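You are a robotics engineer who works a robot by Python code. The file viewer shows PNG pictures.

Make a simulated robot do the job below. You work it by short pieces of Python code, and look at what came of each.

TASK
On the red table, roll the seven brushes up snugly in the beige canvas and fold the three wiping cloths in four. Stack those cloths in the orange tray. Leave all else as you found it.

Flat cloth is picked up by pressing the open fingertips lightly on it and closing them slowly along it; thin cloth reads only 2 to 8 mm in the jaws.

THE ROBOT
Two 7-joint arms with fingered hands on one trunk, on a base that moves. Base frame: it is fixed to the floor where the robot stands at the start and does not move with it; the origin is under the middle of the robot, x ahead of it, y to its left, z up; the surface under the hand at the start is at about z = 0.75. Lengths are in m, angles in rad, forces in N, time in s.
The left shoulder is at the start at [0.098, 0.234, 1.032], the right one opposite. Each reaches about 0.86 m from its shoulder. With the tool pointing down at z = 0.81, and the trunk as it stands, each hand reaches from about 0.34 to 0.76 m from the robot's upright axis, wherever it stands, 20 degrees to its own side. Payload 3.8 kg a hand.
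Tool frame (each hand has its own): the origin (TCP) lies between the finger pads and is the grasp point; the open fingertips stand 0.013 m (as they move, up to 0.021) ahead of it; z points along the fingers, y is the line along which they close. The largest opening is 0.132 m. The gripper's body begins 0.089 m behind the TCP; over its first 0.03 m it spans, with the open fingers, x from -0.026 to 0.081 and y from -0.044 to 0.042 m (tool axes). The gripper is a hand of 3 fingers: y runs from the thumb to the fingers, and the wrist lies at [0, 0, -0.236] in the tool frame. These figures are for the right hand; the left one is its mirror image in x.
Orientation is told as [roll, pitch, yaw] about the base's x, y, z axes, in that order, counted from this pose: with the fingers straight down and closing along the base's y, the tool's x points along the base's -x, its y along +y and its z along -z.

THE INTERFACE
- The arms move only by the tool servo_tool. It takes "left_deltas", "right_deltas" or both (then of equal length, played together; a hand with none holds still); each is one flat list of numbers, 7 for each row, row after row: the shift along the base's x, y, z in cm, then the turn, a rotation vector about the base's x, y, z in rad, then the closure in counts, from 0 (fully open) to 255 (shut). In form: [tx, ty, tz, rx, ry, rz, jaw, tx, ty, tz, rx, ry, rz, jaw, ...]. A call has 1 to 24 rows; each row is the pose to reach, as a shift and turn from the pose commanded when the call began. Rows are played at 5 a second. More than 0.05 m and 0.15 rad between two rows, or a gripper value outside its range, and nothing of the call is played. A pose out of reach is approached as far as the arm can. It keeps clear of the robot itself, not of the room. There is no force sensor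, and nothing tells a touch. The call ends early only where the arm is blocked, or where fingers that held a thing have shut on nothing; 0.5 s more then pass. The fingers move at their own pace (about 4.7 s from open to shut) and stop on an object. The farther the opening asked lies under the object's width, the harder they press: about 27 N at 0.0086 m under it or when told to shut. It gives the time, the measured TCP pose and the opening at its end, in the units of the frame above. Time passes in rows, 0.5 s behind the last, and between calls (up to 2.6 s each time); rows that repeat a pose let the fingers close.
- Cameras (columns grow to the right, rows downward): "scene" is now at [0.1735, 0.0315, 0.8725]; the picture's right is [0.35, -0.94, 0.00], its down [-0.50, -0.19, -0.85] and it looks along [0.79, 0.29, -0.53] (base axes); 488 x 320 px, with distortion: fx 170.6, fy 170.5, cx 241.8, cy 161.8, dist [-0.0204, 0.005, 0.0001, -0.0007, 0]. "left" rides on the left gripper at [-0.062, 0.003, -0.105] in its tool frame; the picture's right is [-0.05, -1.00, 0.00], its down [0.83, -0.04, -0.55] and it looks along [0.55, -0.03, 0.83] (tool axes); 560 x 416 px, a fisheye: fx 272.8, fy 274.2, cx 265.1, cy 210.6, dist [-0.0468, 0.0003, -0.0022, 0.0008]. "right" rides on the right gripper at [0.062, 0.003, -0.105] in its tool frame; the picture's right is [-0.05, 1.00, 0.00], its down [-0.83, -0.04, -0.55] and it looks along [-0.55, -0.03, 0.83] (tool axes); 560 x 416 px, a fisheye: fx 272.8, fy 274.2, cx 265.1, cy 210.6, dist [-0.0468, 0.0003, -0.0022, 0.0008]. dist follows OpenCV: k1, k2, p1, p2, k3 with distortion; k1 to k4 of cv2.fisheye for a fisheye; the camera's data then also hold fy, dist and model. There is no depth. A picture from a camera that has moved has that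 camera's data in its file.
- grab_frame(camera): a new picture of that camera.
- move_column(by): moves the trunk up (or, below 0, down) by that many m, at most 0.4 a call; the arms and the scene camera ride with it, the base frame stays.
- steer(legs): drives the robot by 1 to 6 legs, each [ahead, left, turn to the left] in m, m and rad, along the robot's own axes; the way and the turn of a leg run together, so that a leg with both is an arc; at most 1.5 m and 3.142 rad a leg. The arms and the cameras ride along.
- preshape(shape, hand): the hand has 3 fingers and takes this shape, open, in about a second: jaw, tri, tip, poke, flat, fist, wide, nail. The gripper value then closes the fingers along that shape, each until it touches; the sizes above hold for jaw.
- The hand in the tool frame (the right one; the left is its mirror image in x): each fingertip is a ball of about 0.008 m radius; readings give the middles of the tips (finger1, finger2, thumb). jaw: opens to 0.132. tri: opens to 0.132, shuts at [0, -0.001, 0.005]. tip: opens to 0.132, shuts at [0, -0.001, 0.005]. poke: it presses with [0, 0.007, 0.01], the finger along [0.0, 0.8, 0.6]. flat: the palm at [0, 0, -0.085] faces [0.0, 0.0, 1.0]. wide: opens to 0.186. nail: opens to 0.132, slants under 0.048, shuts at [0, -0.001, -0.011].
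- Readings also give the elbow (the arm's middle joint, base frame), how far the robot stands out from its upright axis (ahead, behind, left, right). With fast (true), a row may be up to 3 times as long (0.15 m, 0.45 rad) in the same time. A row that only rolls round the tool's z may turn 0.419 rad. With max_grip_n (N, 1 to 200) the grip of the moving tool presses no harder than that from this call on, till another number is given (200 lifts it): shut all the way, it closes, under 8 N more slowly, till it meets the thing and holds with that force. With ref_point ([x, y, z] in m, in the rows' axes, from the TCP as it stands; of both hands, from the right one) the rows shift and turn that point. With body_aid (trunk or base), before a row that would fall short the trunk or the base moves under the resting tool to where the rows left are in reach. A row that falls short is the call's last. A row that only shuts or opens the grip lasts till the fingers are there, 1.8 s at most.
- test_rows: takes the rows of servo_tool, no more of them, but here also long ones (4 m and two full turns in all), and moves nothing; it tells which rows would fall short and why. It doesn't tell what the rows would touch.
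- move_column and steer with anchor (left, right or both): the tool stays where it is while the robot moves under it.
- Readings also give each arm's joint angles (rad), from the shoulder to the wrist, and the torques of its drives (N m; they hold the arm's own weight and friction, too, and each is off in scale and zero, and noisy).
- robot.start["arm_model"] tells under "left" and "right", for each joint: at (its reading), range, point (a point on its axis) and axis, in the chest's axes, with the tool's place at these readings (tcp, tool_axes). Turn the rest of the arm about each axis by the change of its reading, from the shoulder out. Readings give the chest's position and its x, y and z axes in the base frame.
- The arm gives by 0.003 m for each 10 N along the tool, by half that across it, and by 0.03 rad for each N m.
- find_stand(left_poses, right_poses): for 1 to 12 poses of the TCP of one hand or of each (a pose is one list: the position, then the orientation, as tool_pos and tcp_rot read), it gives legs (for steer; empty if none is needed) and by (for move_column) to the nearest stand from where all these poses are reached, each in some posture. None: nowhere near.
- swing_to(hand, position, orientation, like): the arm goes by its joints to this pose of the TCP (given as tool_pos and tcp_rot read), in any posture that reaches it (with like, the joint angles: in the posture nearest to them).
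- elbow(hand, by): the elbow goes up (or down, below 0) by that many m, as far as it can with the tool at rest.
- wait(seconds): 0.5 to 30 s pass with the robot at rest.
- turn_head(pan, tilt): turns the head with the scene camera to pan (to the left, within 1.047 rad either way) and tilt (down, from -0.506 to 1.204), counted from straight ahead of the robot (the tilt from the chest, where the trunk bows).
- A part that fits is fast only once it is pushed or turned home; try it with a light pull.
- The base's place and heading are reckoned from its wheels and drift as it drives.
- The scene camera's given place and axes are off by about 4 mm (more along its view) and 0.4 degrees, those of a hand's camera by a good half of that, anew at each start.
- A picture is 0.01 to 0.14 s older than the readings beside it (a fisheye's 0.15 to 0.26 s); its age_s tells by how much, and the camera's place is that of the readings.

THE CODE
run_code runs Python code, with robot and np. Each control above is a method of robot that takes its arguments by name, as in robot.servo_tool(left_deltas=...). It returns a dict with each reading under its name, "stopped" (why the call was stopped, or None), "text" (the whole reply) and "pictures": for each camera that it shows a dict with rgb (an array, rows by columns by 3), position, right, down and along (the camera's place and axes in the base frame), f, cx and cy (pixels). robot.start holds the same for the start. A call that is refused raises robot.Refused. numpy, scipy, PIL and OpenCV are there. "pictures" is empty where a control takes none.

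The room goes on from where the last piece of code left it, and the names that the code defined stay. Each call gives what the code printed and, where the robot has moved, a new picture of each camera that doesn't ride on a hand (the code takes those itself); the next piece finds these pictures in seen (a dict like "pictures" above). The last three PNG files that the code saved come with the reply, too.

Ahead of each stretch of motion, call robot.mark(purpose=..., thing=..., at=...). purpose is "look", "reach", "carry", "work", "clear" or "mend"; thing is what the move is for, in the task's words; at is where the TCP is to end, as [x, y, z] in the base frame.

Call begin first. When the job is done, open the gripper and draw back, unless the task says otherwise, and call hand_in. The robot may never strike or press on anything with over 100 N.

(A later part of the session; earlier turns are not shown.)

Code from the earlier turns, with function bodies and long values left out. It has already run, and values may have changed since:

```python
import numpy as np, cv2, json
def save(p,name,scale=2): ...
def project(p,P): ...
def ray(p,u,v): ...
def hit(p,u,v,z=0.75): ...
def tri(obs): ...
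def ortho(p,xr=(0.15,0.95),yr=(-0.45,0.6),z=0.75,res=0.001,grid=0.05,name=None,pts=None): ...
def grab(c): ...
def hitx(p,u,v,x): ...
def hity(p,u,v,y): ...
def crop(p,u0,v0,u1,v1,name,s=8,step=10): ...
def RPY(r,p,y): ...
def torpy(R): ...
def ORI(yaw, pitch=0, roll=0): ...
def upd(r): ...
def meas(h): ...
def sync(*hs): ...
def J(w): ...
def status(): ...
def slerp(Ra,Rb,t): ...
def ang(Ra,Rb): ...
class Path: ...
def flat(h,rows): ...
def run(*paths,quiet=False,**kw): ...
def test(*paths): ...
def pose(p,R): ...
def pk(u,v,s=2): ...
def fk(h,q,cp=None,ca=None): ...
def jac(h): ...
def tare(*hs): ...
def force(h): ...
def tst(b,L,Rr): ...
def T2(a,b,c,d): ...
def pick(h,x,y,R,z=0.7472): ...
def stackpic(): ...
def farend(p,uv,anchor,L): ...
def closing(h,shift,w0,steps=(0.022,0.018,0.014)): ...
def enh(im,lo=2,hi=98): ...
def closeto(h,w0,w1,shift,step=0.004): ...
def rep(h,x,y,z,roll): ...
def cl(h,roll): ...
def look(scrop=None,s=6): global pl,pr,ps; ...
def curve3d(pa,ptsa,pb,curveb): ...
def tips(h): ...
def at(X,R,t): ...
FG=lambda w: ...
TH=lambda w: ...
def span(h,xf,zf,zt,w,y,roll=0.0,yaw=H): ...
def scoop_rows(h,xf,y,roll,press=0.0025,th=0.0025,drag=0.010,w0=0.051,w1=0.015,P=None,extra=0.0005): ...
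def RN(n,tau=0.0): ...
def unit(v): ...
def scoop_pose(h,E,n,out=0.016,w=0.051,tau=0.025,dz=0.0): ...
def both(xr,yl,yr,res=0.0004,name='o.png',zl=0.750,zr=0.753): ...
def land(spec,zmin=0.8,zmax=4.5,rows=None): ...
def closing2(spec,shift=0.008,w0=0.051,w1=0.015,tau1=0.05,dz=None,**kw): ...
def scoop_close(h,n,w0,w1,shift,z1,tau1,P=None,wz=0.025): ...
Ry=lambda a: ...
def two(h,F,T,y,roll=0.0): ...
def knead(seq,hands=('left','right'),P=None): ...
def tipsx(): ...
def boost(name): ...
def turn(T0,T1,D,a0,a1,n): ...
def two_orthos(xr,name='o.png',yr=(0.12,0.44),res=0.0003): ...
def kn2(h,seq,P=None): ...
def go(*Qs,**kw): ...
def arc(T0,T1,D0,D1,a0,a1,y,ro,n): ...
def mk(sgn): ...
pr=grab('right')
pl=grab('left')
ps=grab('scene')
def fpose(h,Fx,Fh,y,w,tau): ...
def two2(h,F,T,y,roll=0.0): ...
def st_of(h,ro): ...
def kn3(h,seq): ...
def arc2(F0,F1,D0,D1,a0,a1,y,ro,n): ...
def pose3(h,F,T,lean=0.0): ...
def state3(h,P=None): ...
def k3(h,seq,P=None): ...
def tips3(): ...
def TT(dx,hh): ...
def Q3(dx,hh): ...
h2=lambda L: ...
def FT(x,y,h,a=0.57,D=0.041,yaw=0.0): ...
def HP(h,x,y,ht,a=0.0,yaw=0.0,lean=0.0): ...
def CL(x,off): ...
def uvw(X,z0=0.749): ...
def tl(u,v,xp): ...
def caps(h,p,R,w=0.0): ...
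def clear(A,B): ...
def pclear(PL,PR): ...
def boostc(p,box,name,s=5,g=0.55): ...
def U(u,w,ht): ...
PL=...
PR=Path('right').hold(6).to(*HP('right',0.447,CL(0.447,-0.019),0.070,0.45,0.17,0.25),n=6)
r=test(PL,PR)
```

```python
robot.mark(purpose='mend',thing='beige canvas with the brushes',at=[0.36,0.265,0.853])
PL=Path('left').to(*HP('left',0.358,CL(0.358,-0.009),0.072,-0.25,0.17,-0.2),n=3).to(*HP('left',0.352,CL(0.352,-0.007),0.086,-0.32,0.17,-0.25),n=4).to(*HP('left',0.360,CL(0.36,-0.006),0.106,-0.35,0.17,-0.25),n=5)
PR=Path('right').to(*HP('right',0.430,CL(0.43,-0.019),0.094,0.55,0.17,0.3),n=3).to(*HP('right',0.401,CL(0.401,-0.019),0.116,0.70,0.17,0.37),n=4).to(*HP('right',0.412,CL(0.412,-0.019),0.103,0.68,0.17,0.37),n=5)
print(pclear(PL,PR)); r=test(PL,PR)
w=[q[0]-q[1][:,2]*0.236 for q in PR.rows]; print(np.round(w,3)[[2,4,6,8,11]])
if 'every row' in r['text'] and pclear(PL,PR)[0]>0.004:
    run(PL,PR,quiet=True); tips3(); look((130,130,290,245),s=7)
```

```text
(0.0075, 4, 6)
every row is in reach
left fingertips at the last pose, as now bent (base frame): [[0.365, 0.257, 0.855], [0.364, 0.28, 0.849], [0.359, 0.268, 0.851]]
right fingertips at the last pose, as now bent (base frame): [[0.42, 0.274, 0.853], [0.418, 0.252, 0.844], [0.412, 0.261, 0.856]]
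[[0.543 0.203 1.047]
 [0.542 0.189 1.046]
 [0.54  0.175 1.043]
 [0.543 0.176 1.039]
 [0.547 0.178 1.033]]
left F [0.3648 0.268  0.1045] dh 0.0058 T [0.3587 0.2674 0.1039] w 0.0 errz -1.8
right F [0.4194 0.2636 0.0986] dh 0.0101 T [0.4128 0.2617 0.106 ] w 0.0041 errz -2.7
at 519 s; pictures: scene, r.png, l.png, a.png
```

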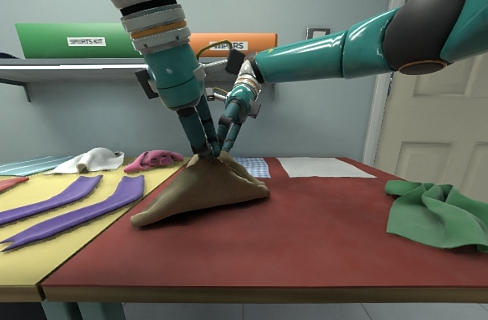

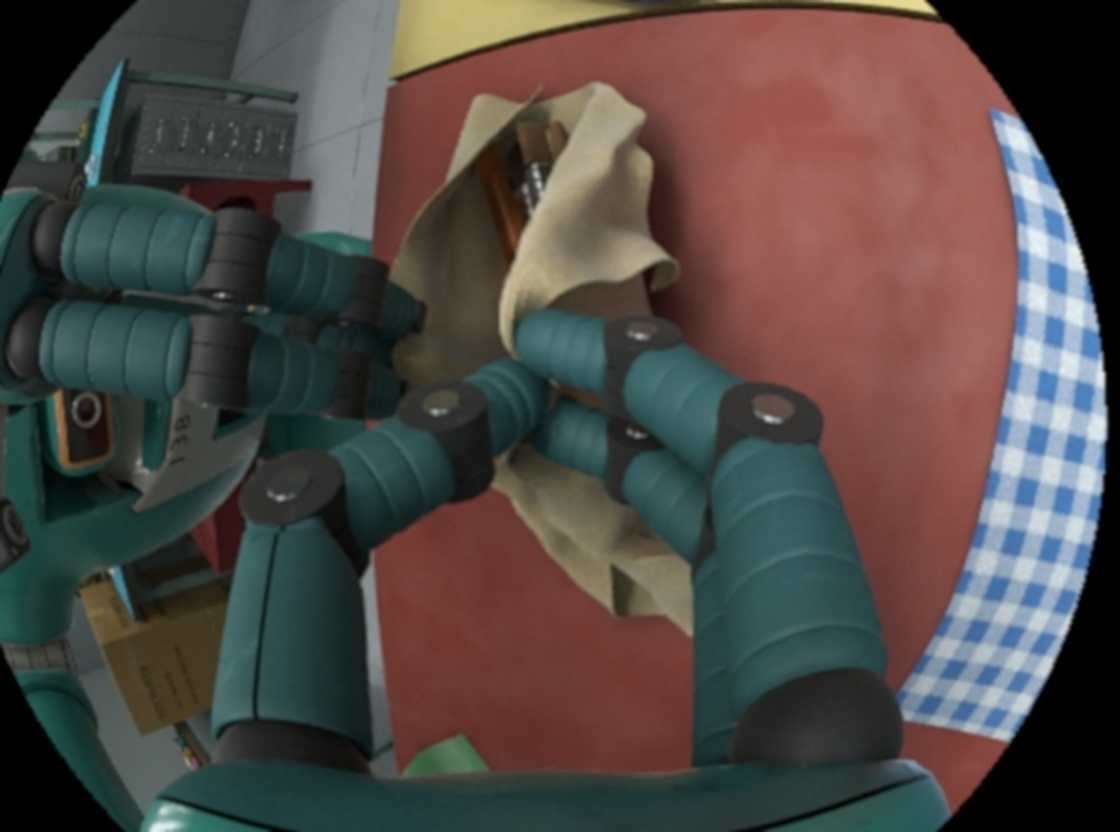

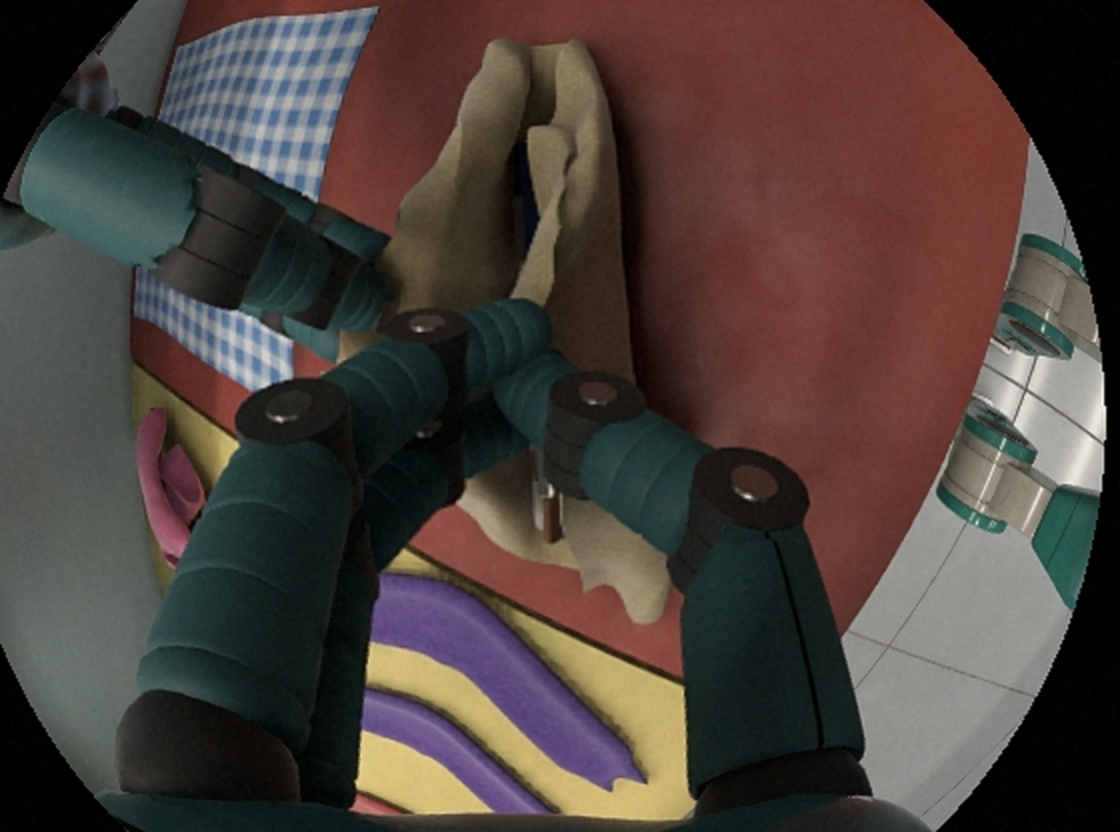

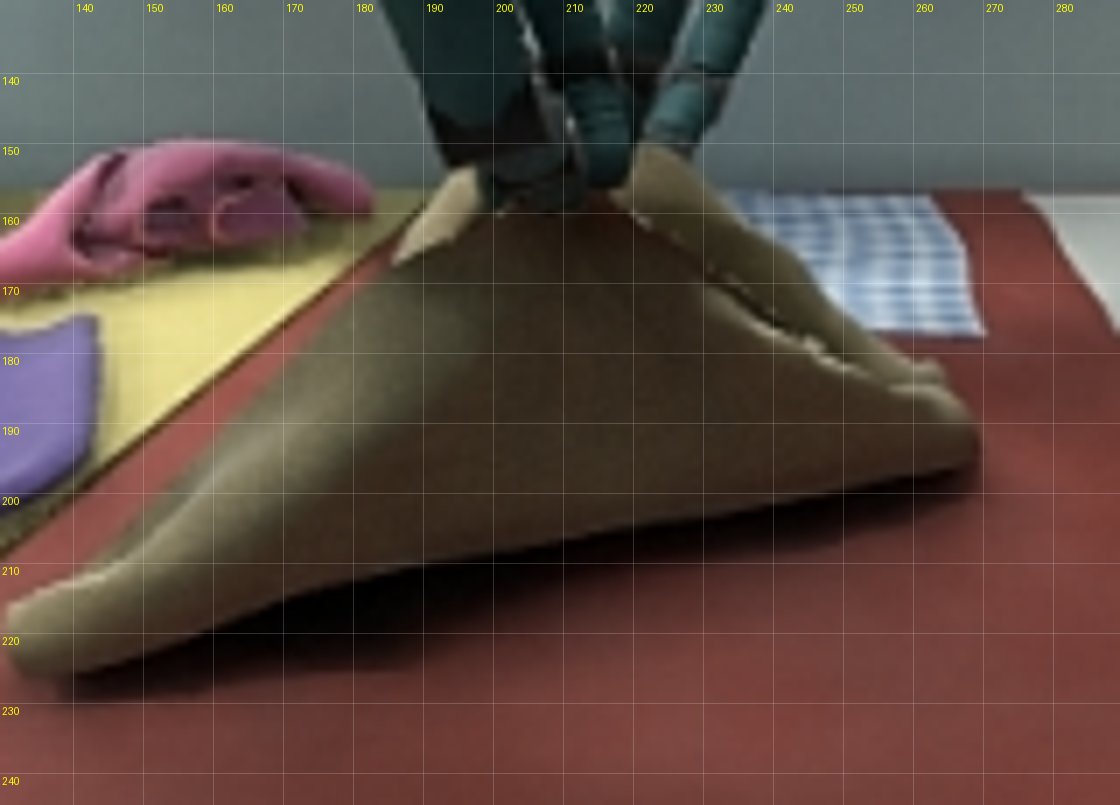

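```python
robot.mark(purpose='work',thing='near flap of the beige canvas',at=[0.408,0.272,0.825])
PL=Path('left').to(*HP('left',0.382,CL(0.382,-0.006),0.097,-0.42,0.17,-0.25),n=4).to(*HP('left',0.405,CL(0.405,-0.005),0.080,-0.50,0.17,-0.25),n=5)
PR=Path('right').to(*HP('right',0.434,CL(0.434,-0.019),0.092,0.55,0.17,0.4),n=4).to(*HP('right',0.459,CL(0.459,-0.02),0.074,0.45,0.17,0.42),n=5)
print(pclear(PL,PR)); r=test(PL,PR)
w=[q[0]-q[1][:,2]*0.236 for q in PR.rows]; print(np.round(w,3)[[1,3,5,8]])
if 'every row' in r['text'] and pclear(PL,PR)[0]>0.004:
    run(PL,PR,quiet=True); tips3(); look((130,130,290,245),s=7)
```

```text
(0.0094, 4, 7)
every row is in reach
left fingertips at the last pose, as now bent (base frame): [[0.409, 0.265, 0.829], [0.409, 0.289, 0.824], [0.404, 0.276, 0.825]]
right fingertips at the last pose, as now bent (base frame): [[0.466, 0.281, 0.826], [0.466, 0.259, 0.816], [0.458, 0.268, 0.826]]
[[0.547 0.178 1.035]
 [0.546 0.178 1.036]
 [0.548 0.178 1.033]
 [0.551 0.178 1.027]]
left F [0.4098 0.2768 0.0787] dh 0.0056 T [0.4039 0.2762 0.0772] w 0.0 errz -2.2
right F [0.4665 0.2708 0.0703] dh 0.0111 T [0.4583 0.2687 0.076 ] w 0.0041 errz -3.3
at 522 s; pictures: scene, r.png, l.png, a.png
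```

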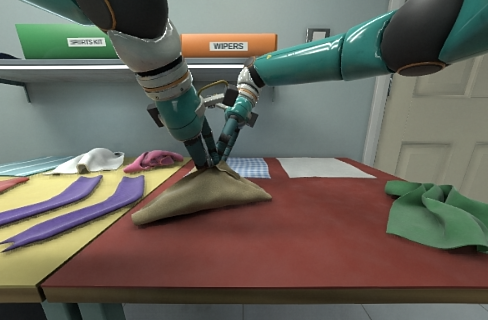

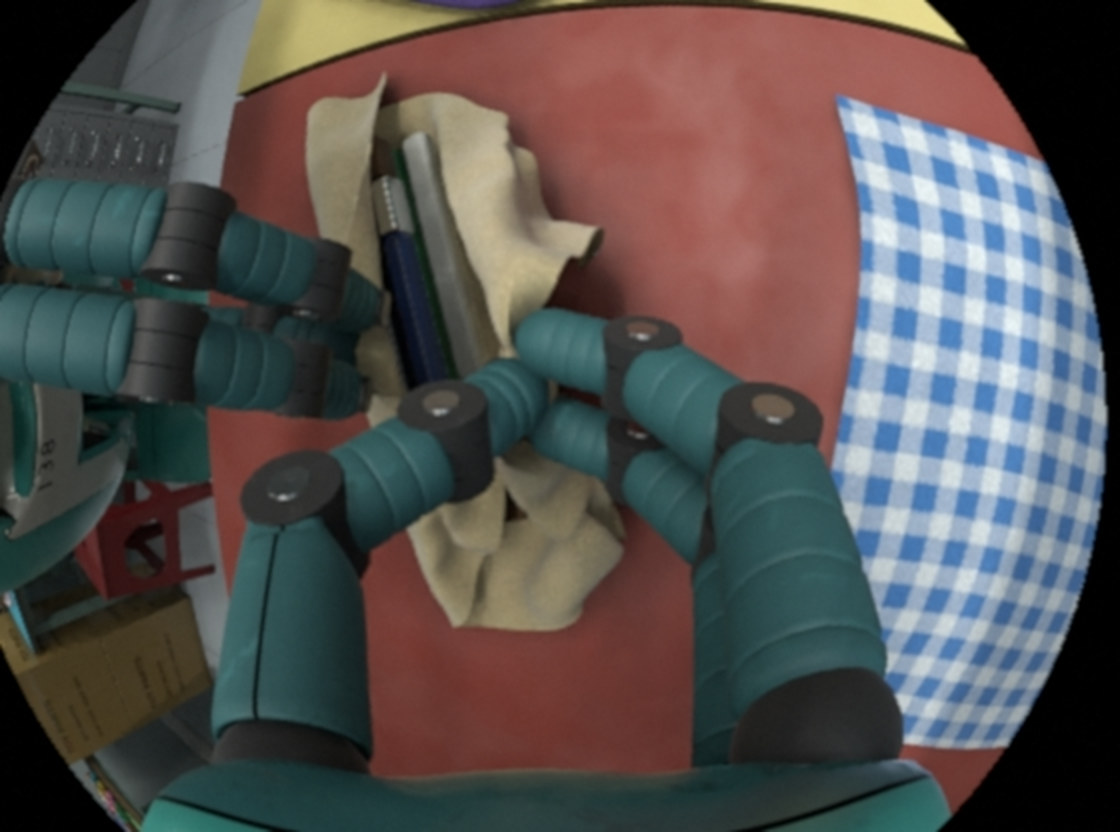

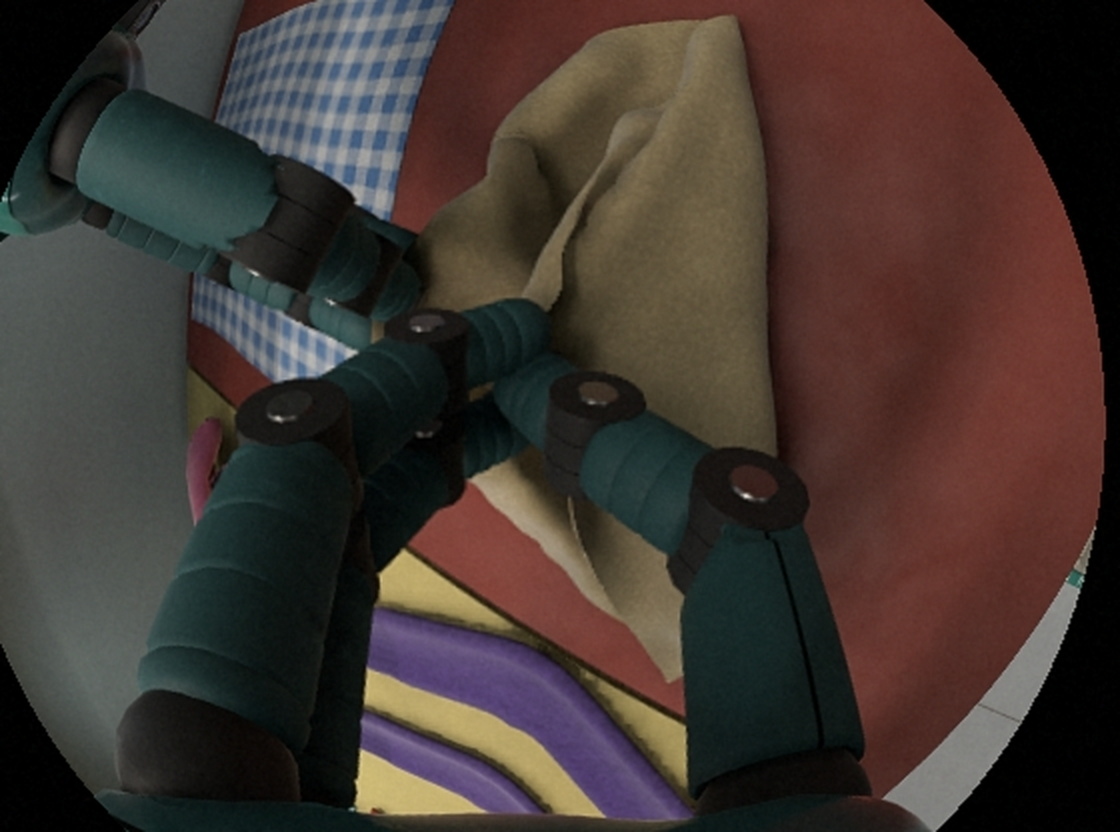

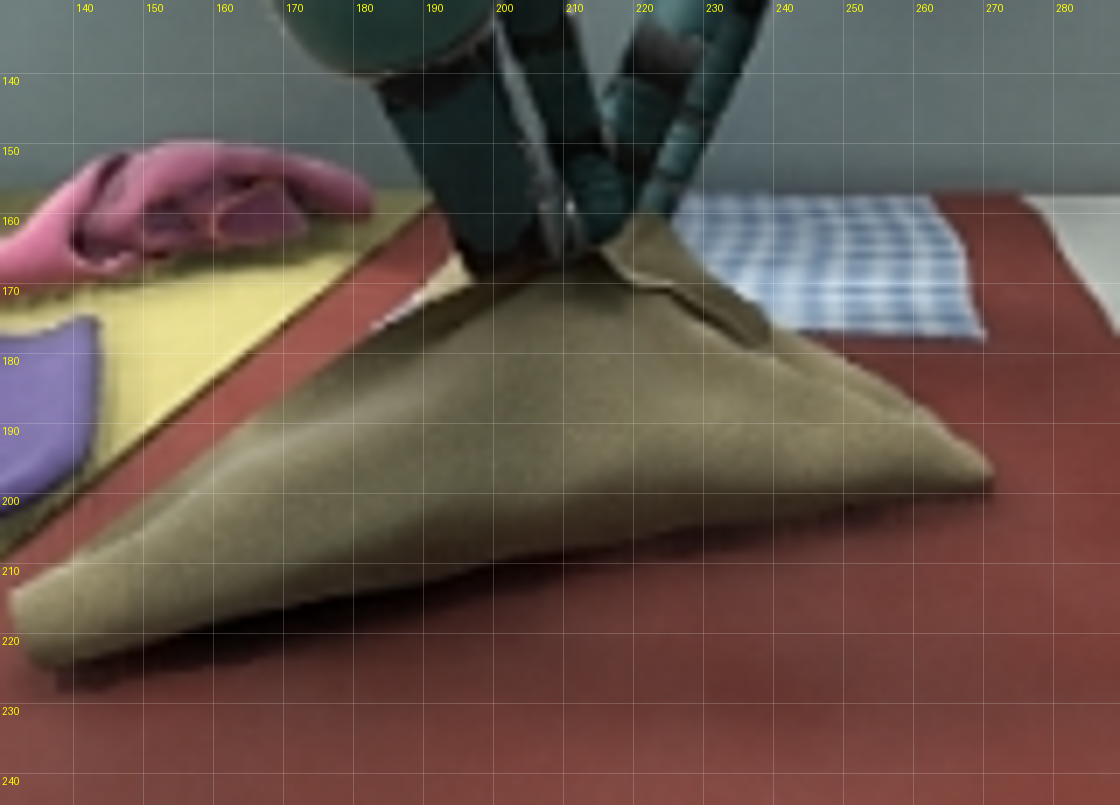

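```python
for a in [(742,40),(765,180),(770,300),(777,440)]: X=hit(pl,*h2([a])[0],0.7475+0.014); print('rear',uvw(X,0.7475),X.round(4))
for n,a,z in (('white front',(432,145),0.003),('white front',(462,270),0.003),('white front',(483,360),0.003),('blue',(395,240),0.022),('blue',(428,370),0.022)):
    X=hit(pr,*h2([a])[0],0.7505+z); print(n,uvw(X,0.7505),X.round(4))
boostc(pr,(140,25,320,325),'c.png',s=4)
```

```text
rear [ 0.3749 -0.1154  0.014 ] [0.3942 0.162  0.7615]
rear [ 0.367  -0.0656  0.014 ] [0.378  0.2098 0.7615]
rear [ 0.3624 -0.0285  0.014 ] [0.3673 0.2456 0.7615]
rear [0.3531 0.0137 0.014 ] [0.351  0.2856 0.7615]
white front [0.3947 0.0771 0.003 ] [0.3815 0.3552 0.7535]
white front [0.405  0.0205 0.003 ] [0.4011 0.301  0.7535]
white front [ 0.4109 -0.0153  0.003 ] [0.4129 0.2668 0.7535]
blue [0.3875 0.0336 0.022 ] [0.3817 0.311  0.7725]
blue [ 0.398  -0.0168  0.022 ] [0.4004 0.2631 0.7725]
at 522 s; pictures: c.png
```

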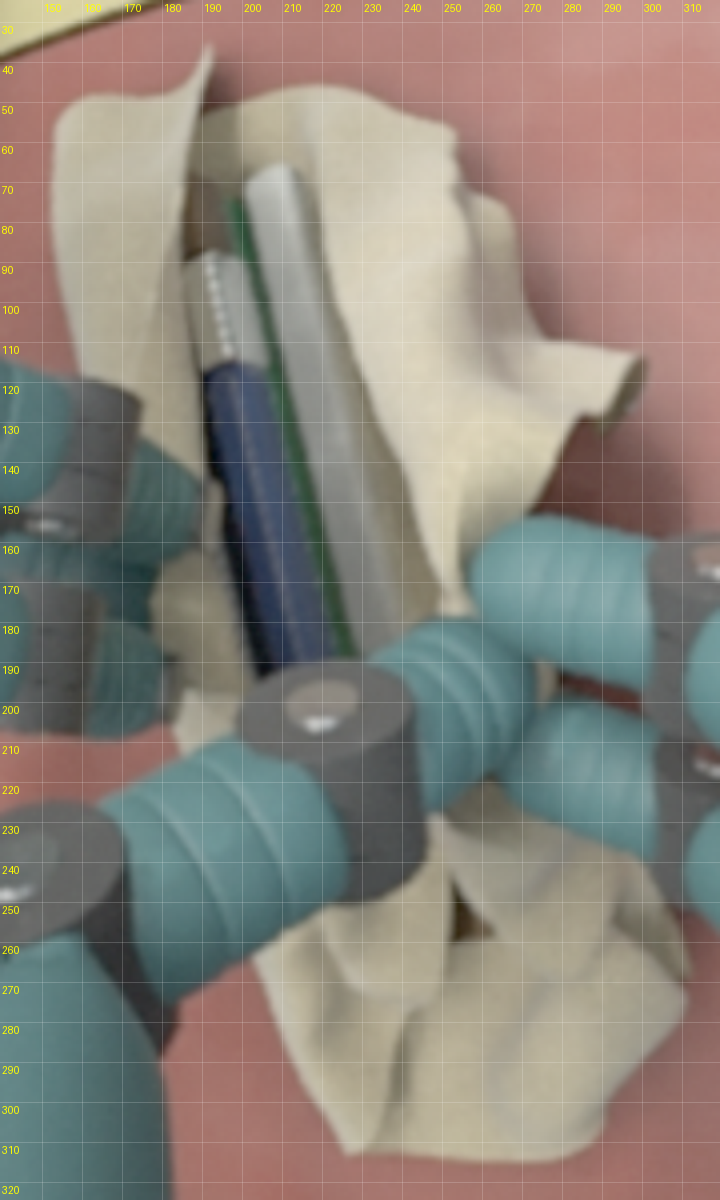

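```python
FR=dict(c=np.array([0.387,0.269]),a=0.34)
def U2(du,dw,ht):
    c,a=FR['c'],FR['a']; return (c[0]+du*np.cos(a)-dw*np.sin(a),c[1]+du*np.sin(a)+dw*np.cos(a),ht)
def uv2(X,z0=0.749):
    c,a=FR['c'],FR['a']; d=np.array(X[:2])-c; return np.array([d@[np.cos(a),np.sin(a)],d@[-np.sin(a),np.cos(a)],X[2]-z0]).round(4)
def H2(h,du,dw,ht,a,lean,yaw=None): return HP(h,*U2(du,dw,ht),a,FR['a'] if yaw is None else yaw,lean)
PL=Path('left').to(*H2('left',0.036,-0.007,0.060,-0.5,-0.25,0.28),n=4).to(*H2('left',0.041,-0.011,0.041,-0.48,-0.25),n=4)
PR=Path('right').to(*H2('right',0.094,-0.026,0.050,0.42,0.48,0.22),n=4).to(*H2('right',0.104,-0.026,0.034,0.42,0.52,0.25),n=4)
print(pclear(PL,PR)); r=test(PL,PR)
w=[q[0]-q[1][:,2]*0.236 for q in PR.rows]; print(np.round(w,3)[[1,3,5,7]])
if 'every row' in r['text'] and pclear(PL,PR)[0]>0.004:
    run(PL,PR,quiet=True); tips3(); look((120,150,290,245),s=7)
```

```text
(0.0128, 4, 7)
every row is in reach
left fingertips at the last pose, as now bent (base frame): [[0.435, 0.262, 0.79], [0.432, 0.286, 0.785], [0.428, 0.273, 0.786]]
right fingertips at the last pose, as now bent (base frame): [[0.5, 0.29, 0.787], [0.501, 0.269, 0.775], [0.493, 0.277, 0.786]]
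[[0.563 0.176 1.013]
 [0.575 0.174 0.999]
 [0.581 0.173 0.989]
 [0.587 0.172 0.978]]
left F [0.4334 0.2737 0.0395] dh 0.0056 T [0.4275 0.2721 0.0381] w 0.0 errz -2.3
right F [0.5012 0.28   0.0307] dh 0.0129 T [0.4931 0.2771 0.0361] w 0.0041 errz -3.1
at 524 s; pictures: scene, r.png, l.png, a.png
```

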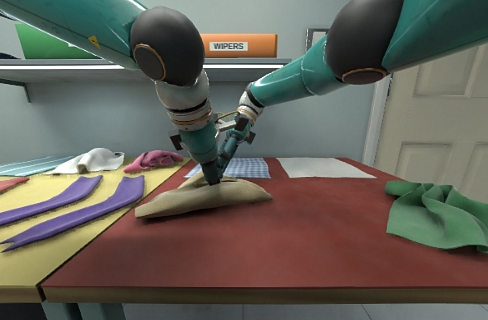

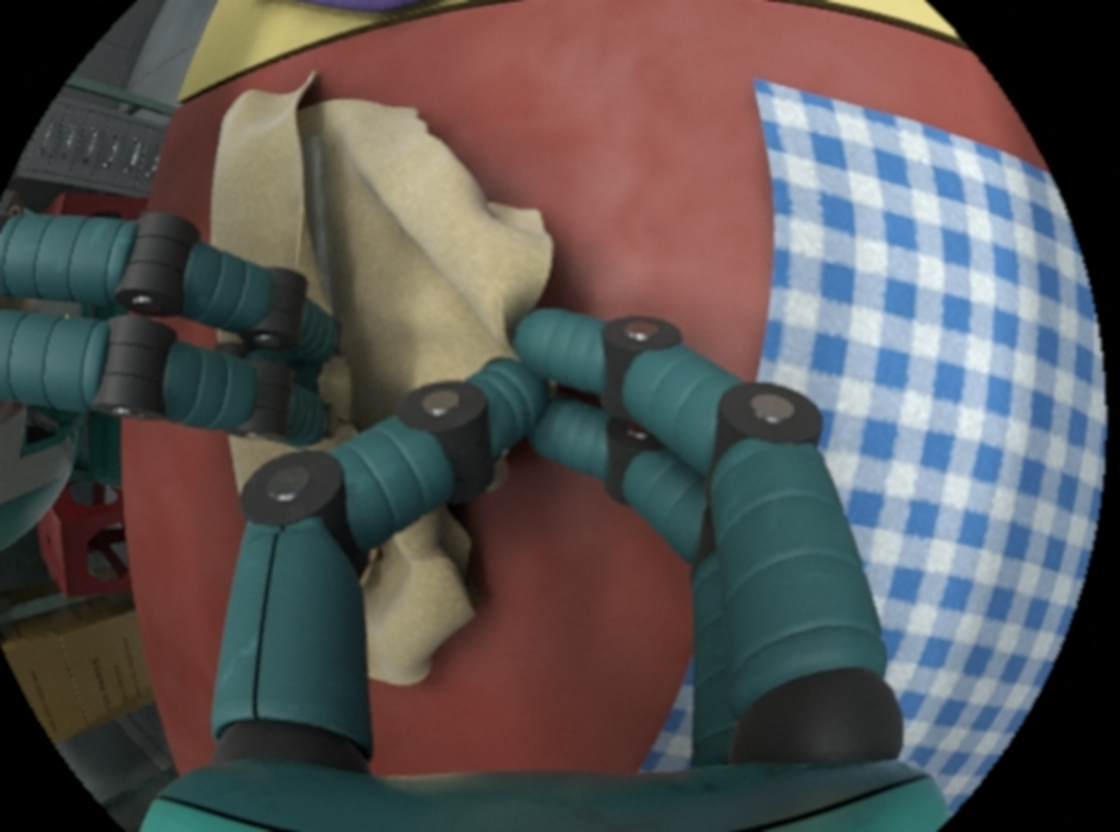

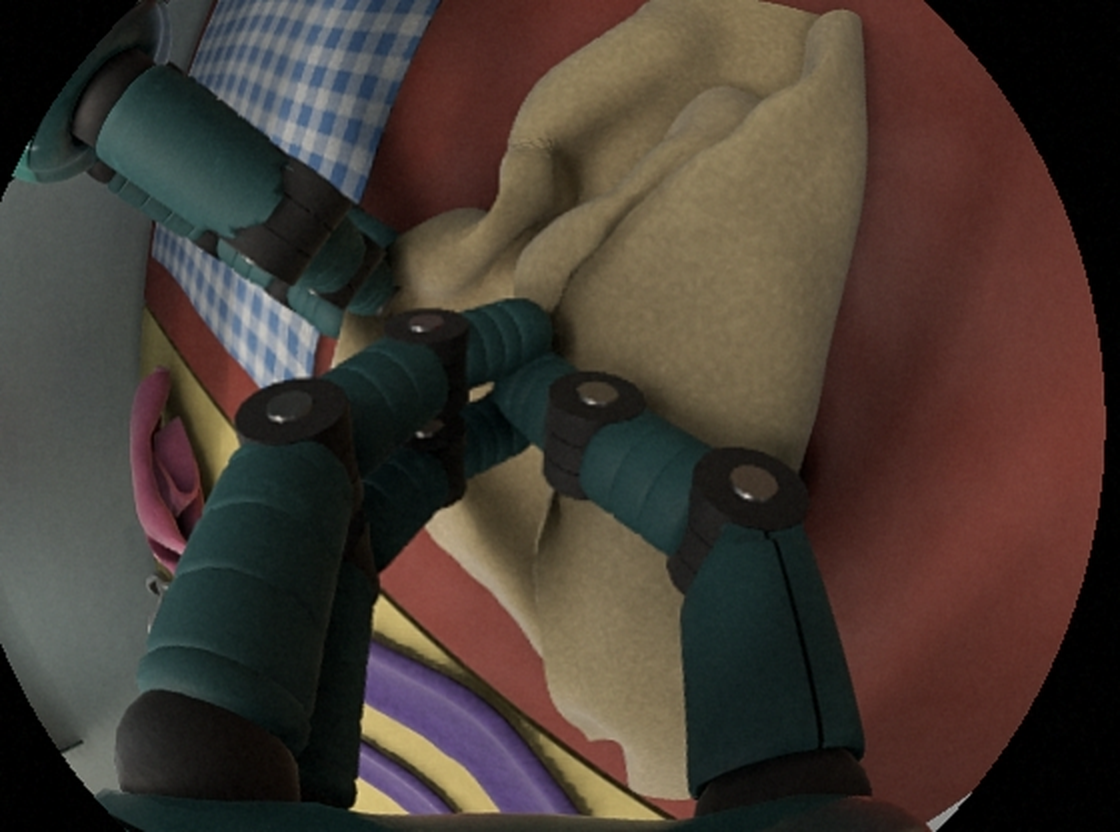

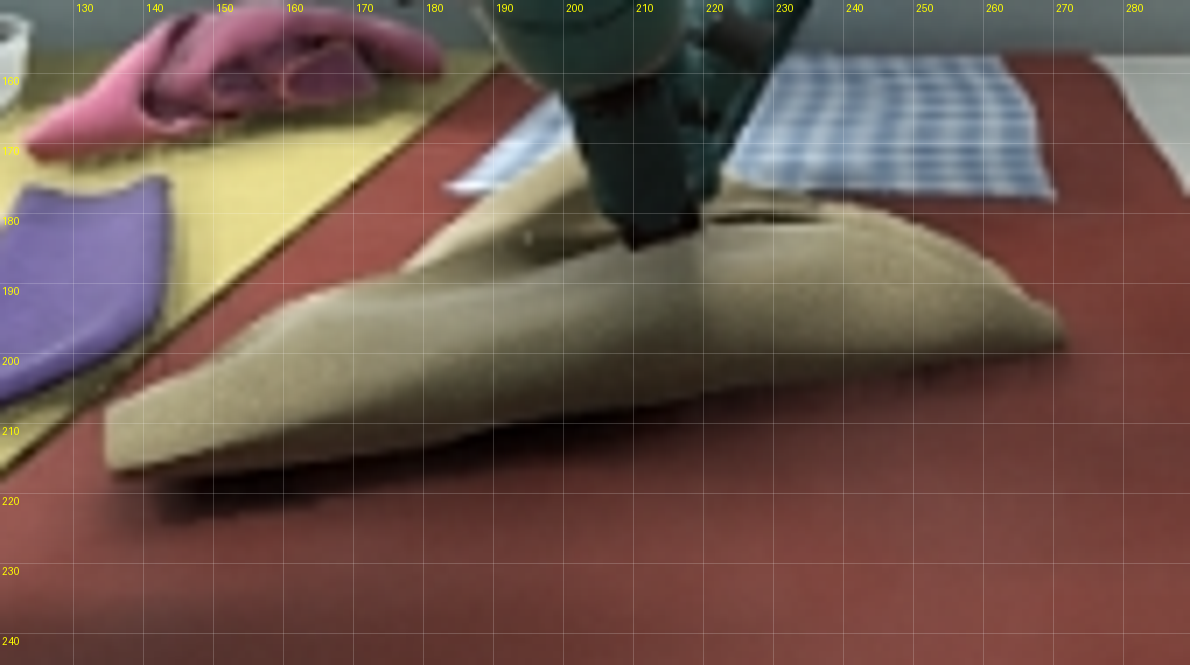

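```python
for a in [(862,30),(865,150),(840,300),(815,420)]: print('rear',uv2(hit(pl,*h2([a])[0],0.7475+0.014),0.7475))
for n,a,z in (('white front',(322,145),0.003),('white front',(330,270),0.003)):
    print(n,uv2(hit(pr,*h2([a])[0],0.7505+z),0.7505))
X=curve3d(pl,h2([(545,515),(536,570),(538,640),(548,700)]),pr,h2([(318,290),(305,262),(303,200),(300,150),(296,110),(315,72)]))
for x in X: print(uv2(x))
# height of the ridge: scene silhouettes
for u,v in ((170,190),(190,190.5),(230,182),(245,182)):
    d=ray(ps,u,v); o=ps['position']; n=np.array([np.cos(FR['a']),np.sin(FR['a']),0]); 
    print(u,[uv2(o+d*((np.r_[FR['c'],0]@n+du-o@n)/(d@n))) for du in (-0.005,0.01)])
boostc(pr,(90,25,290,345),'c.png',s=3)
```

```text
rear [-0.029  -0.1095  0.014 ]
rear [-0.0279 -0.0755  0.014 ]
rear [-0.024  -0.0387  0.014 ]
rear [-0.0226 -0.0098  0.014 ]
white front [0.0249 0.0862 0.003 ]
white front [0.0252 0.0305 0.003 ]
(272.25, 257.25) [0.4142 0.3054 0.7802] 0.0001
(267.75, 284.75) [0.4093 0.322  0.7806] 0.0001
(268.75, 319.75) [0.3987 0.3456 0.7792] 0.0
(273.75, 349.75) [0.3854 0.3726 0.7739] 0.0001
[0.0377 0.0252 0.0312]
[0.0387 0.0425 0.0316]
[0.0366 0.0683 0.0302]
[0.033  0.0982 0.0249]
170 [array([-0.005 ,  0.075 ,  0.0434]), array([0.01  , 0.0763, 0.0373])]
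190 [array([-0.005 ,  0.0424,  0.0377]), array([0.01  , 0.042 , 0.0314])]
230 [array([-0.005 , -0.0316,  0.0444]), array([ 0.01  , -0.0357,  0.0384])]
245 [array([-0.005 , -0.0621,  0.0404]), array([ 0.01  , -0.0678,  0.0343])]
at 524 s; pictures: c.png
```

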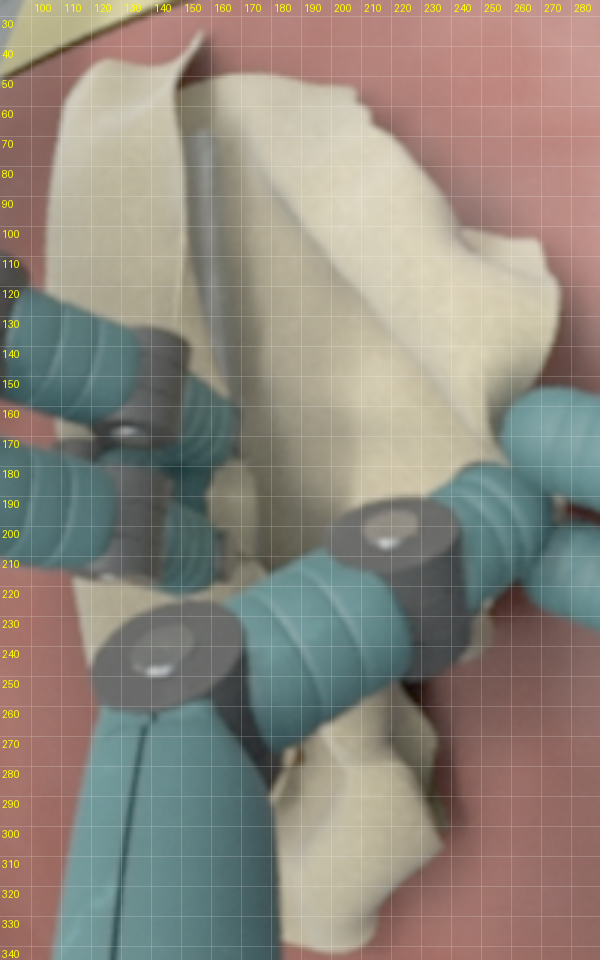

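```python
PL=Path('left').to(*H2('left',0.039,-0.012,0.030,-0.33,-0.28),n=3).to(*H2('left',0.035,-0.012,0.027,-0.25,-0.3),n=3)
PR=Path('right').to(*H2('right',0.106,-0.027,0.030,0.42,0.54,0.25),n=3)
print(pclear(PL,PR)); r=test(PL,PR)
if 'every row' in r['text'] and pclear(PL,PR)[0]>0.004:
    run(PL,PR,quiet=True); tips3(); look((120,150,290,245),s=7)
    for a in [(862,30),(865,150),(840,300),(815,420)]: pass
```

```text
(0.0187, 3, 7)
every row is in reach
left fingertips at the last pose, as now bent (base frame): [[0.431, 0.26, 0.776], [0.426, 0.282, 0.769], [0.423, 0.27, 0.773]]
right fingertips at the last pose, as now bent (base frame): [[0.503, 0.289, 0.783], [0.503, 0.269, 0.771], [0.495, 0.276, 0.782]]
left F [0.4288 0.2706 0.0249] dh 0.007 T [0.4228 0.2689 0.0249] w 0.0 errz -1.9
right F [0.5026 0.2789 0.0271] dh 0.0134 T [0.4945 0.276  0.0325] w 0.0041 errz -2.6
at 526 s; pictures: scene, r.png, l.png, a.png
```

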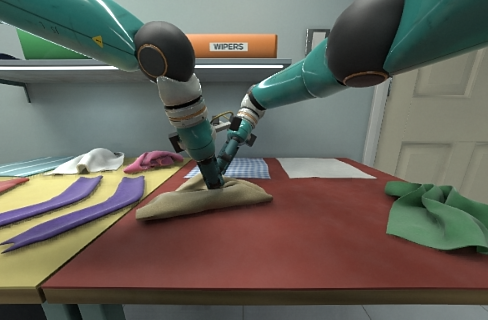

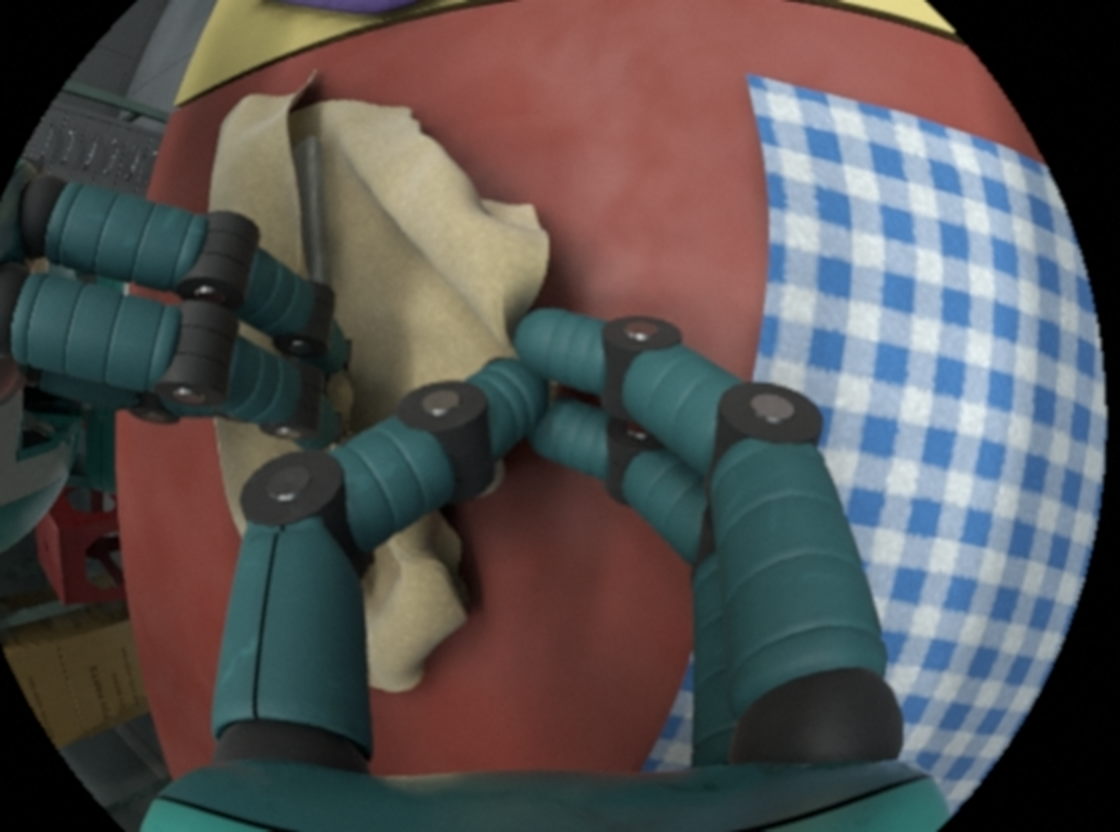

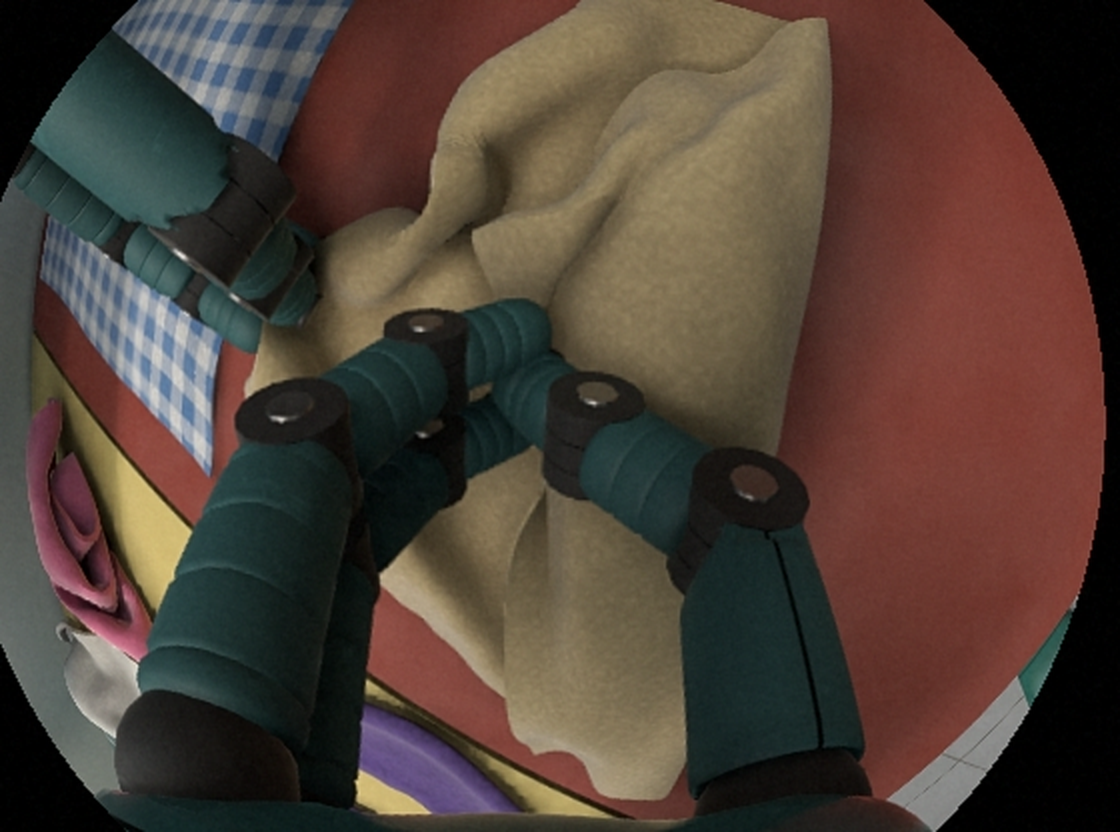

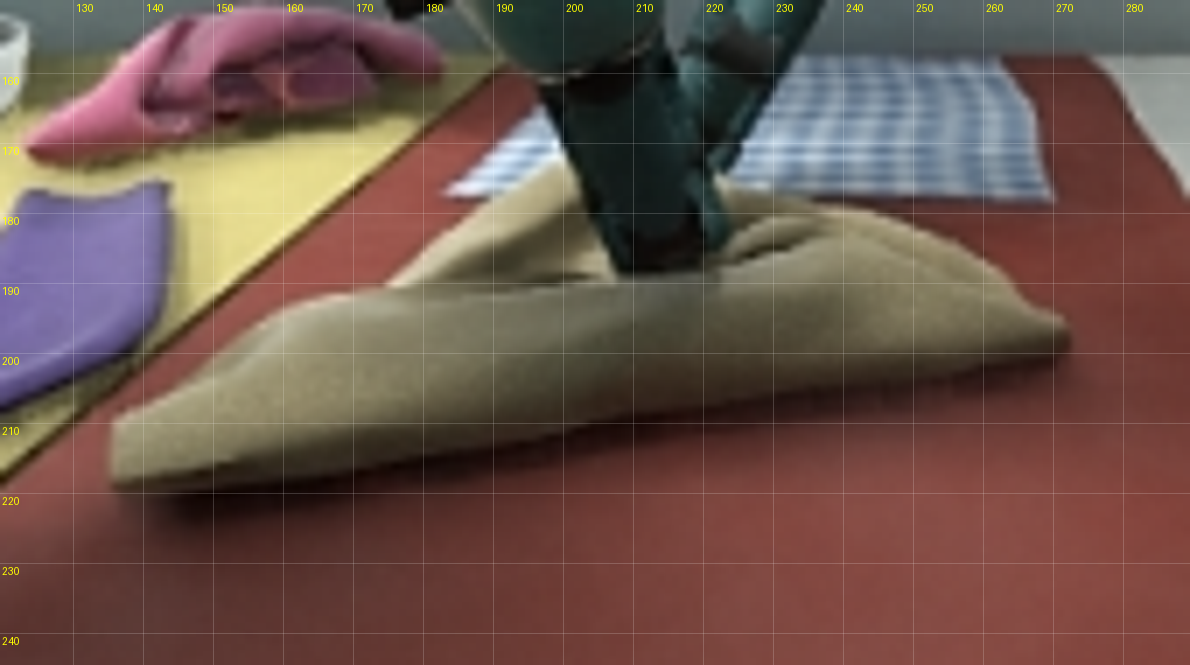

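```python
robot.mark(purpose='clear',thing='near edge of the beige canvas',at=[0.345,0.30,0.83])
u3=np.array([np.cos(0.34),np.sin(0.34),0])
PL=Path('left').to(d=u3*0.003+[0,0,0.001],j=J(0.012),n=1,jnow=True).to(d=u3*0.003+[0,0,0.002],n=1)
PL.to(d=[0,0.002,0.022],n=2)
PL.to(*H2('left',-0.025,0.035,0.085,-0.15,-0.15),J(0.02),n=3,via=[PL.p+[-0.01,0.005,0.03]])
PR=Path('right')
print(pclear(PL,PR)); r=test(PL)
if 'every row' in r['text'] and pclear(PL,PR)[0]>0.004:
    run(PL,quiet=True); tips3(); look((120,150,290,245),s=7)
```

```text
(0.0109, 4, 7)
every row is in reach
left fingertips at the last pose, as now bent (base frame): [[0.359, 0.284, 0.832], [0.353, 0.307, 0.828], [0.351, 0.294, 0.831]]
left F [0.369  0.3011 0.0874] dh 0.004 T [0.3343 0.2884 0.0788] w 0.0214 errz -1.8
right F [0.5018 0.2789 0.0268] dh 0.0134 T [0.4937 0.276  0.0322] w 0.0041 errz -2.9
at 528 s; pictures: scene, r.png, l.png, a.png
```

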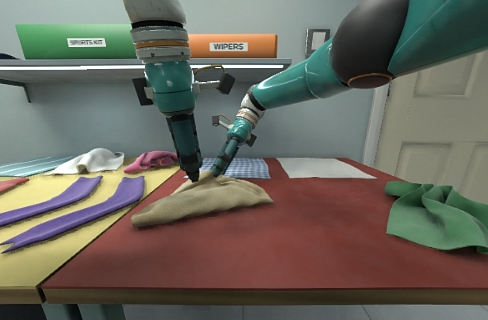

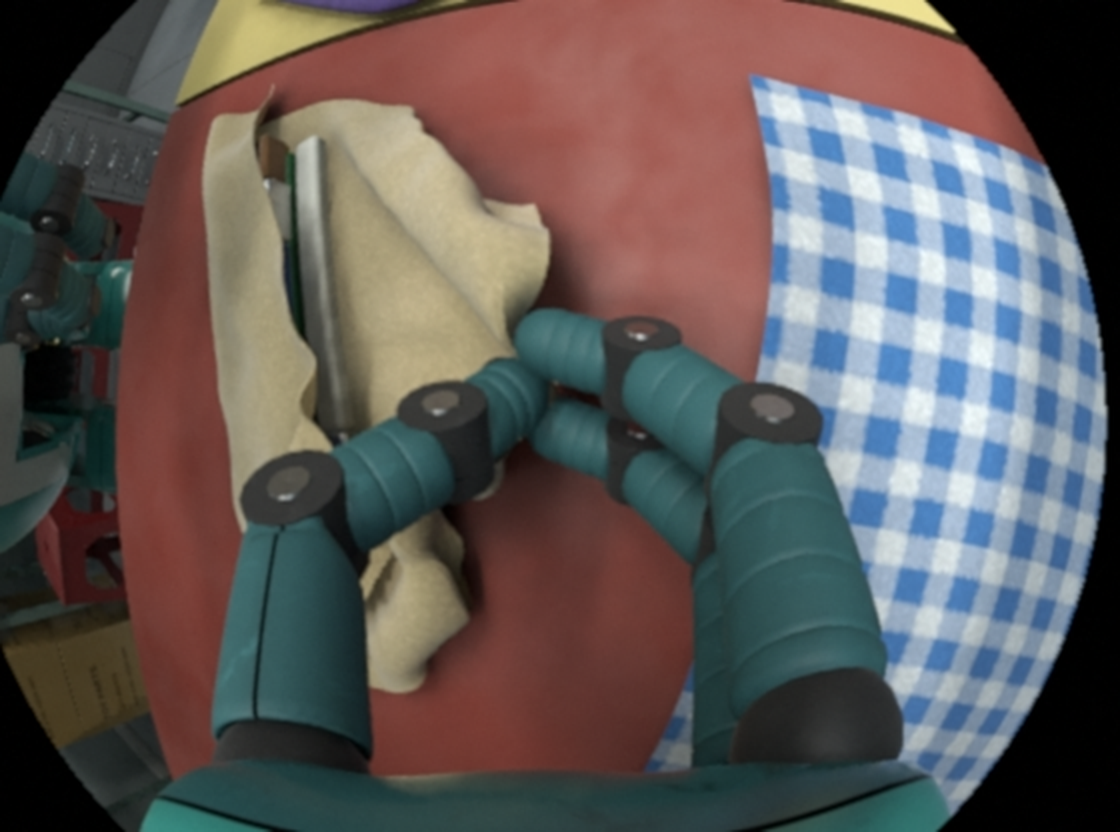

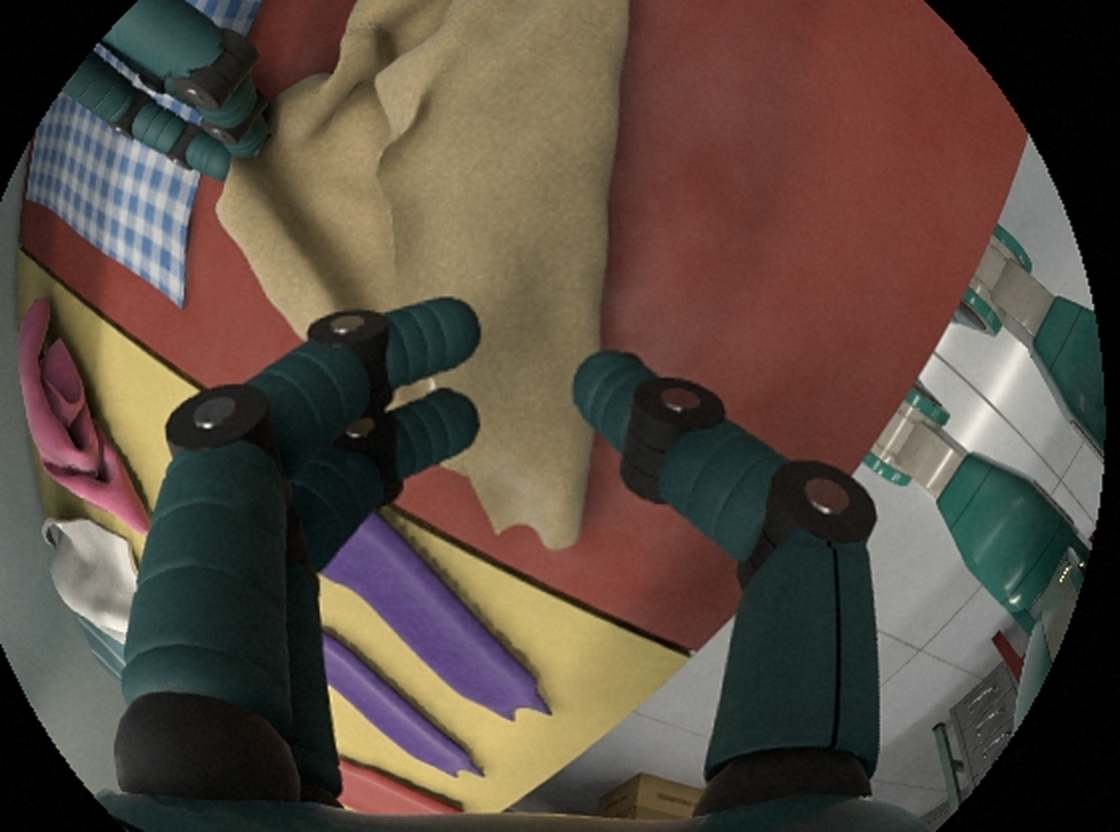

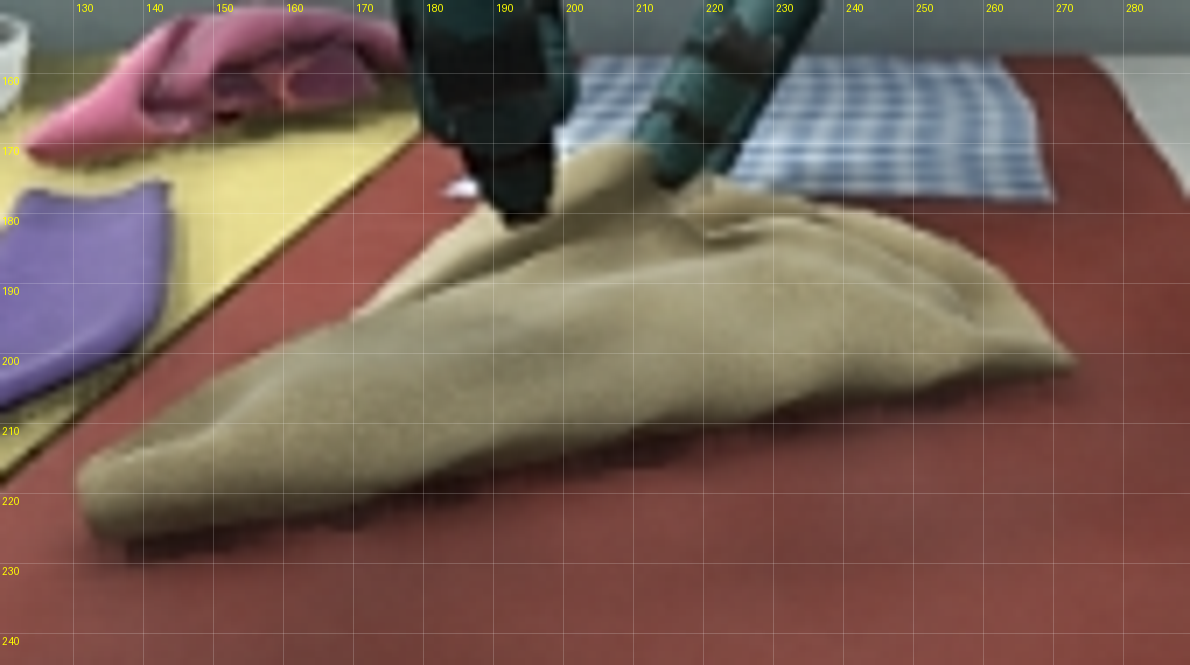

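```python
for a in [(629,20),(615,150),(604,280),(594,430),(578,535)]: print('rear',uv2(hit(pl,*h2([a])[0],0.7475+0.010),0.7475))
for n,a,z in (('white front',(324,145),0.003),('white front',(332,270),0.003),('white front',(355,420),0.003)):
    print(n,uv2(hit(pr,*h2([a])[0],0.7505+z),0.7505))
X=curve3d(pl,h2([(380,165),(388,200),(394,260),(432,378),(470,480),(500,535)]),pr,h2([(312,420),(303,400),(316,365),(300,335),(287,290),(283,240),(268,195),(257,150),(258,120),(274,87)]))
for x in X: print(uv2(x))
print('right pinch',uv2(tips('right').mean(0),0.7505))
```

```text
rear [-0.0345 -0.0741  0.01  ]
rear [-0.0325 -0.0238  0.01  ]
rear [-0.0325  0.0225  0.01  ]
rear [-0.0349  0.0797  0.01  ]
rear [-0.034   0.1294  0.01  ]
white front [0.0298 0.0842 0.003 ]
white front [0.0303 0.0292 0.003 ]
white front [ 0.0323 -0.0251  0.003 ]
(189.75, 82.25) [0.4309 0.2688 0.7827] 0.0001
(193.75, 99.75) [0.4247 0.2795 0.7802] 0.0
(196.75, 129.75) [0.4143 0.2974 0.7822] 0.0001
(215.75, 188.75) [0.3883 0.3327 0.7782] 0.0001
(234.75, 239.75) [0.3619 0.3682 0.7724] 0.0001
(249.75, 267.25) [0.3415 0.3981 0.756 ] 0.0012
[ 0.0413 -0.0148  0.0337]
[ 0.039  -0.0027  0.0312]
[0.0352 0.0176 0.0332]
[0.0224 0.0596 0.0292]
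[0.0094 0.1019 0.0234]
[1.000e-04 1.368e-01 7.000e-03]
right pinch [ 0.1087 -0.029   0.0286]
at 528 s; pictures: none, as the robot has not moved
```

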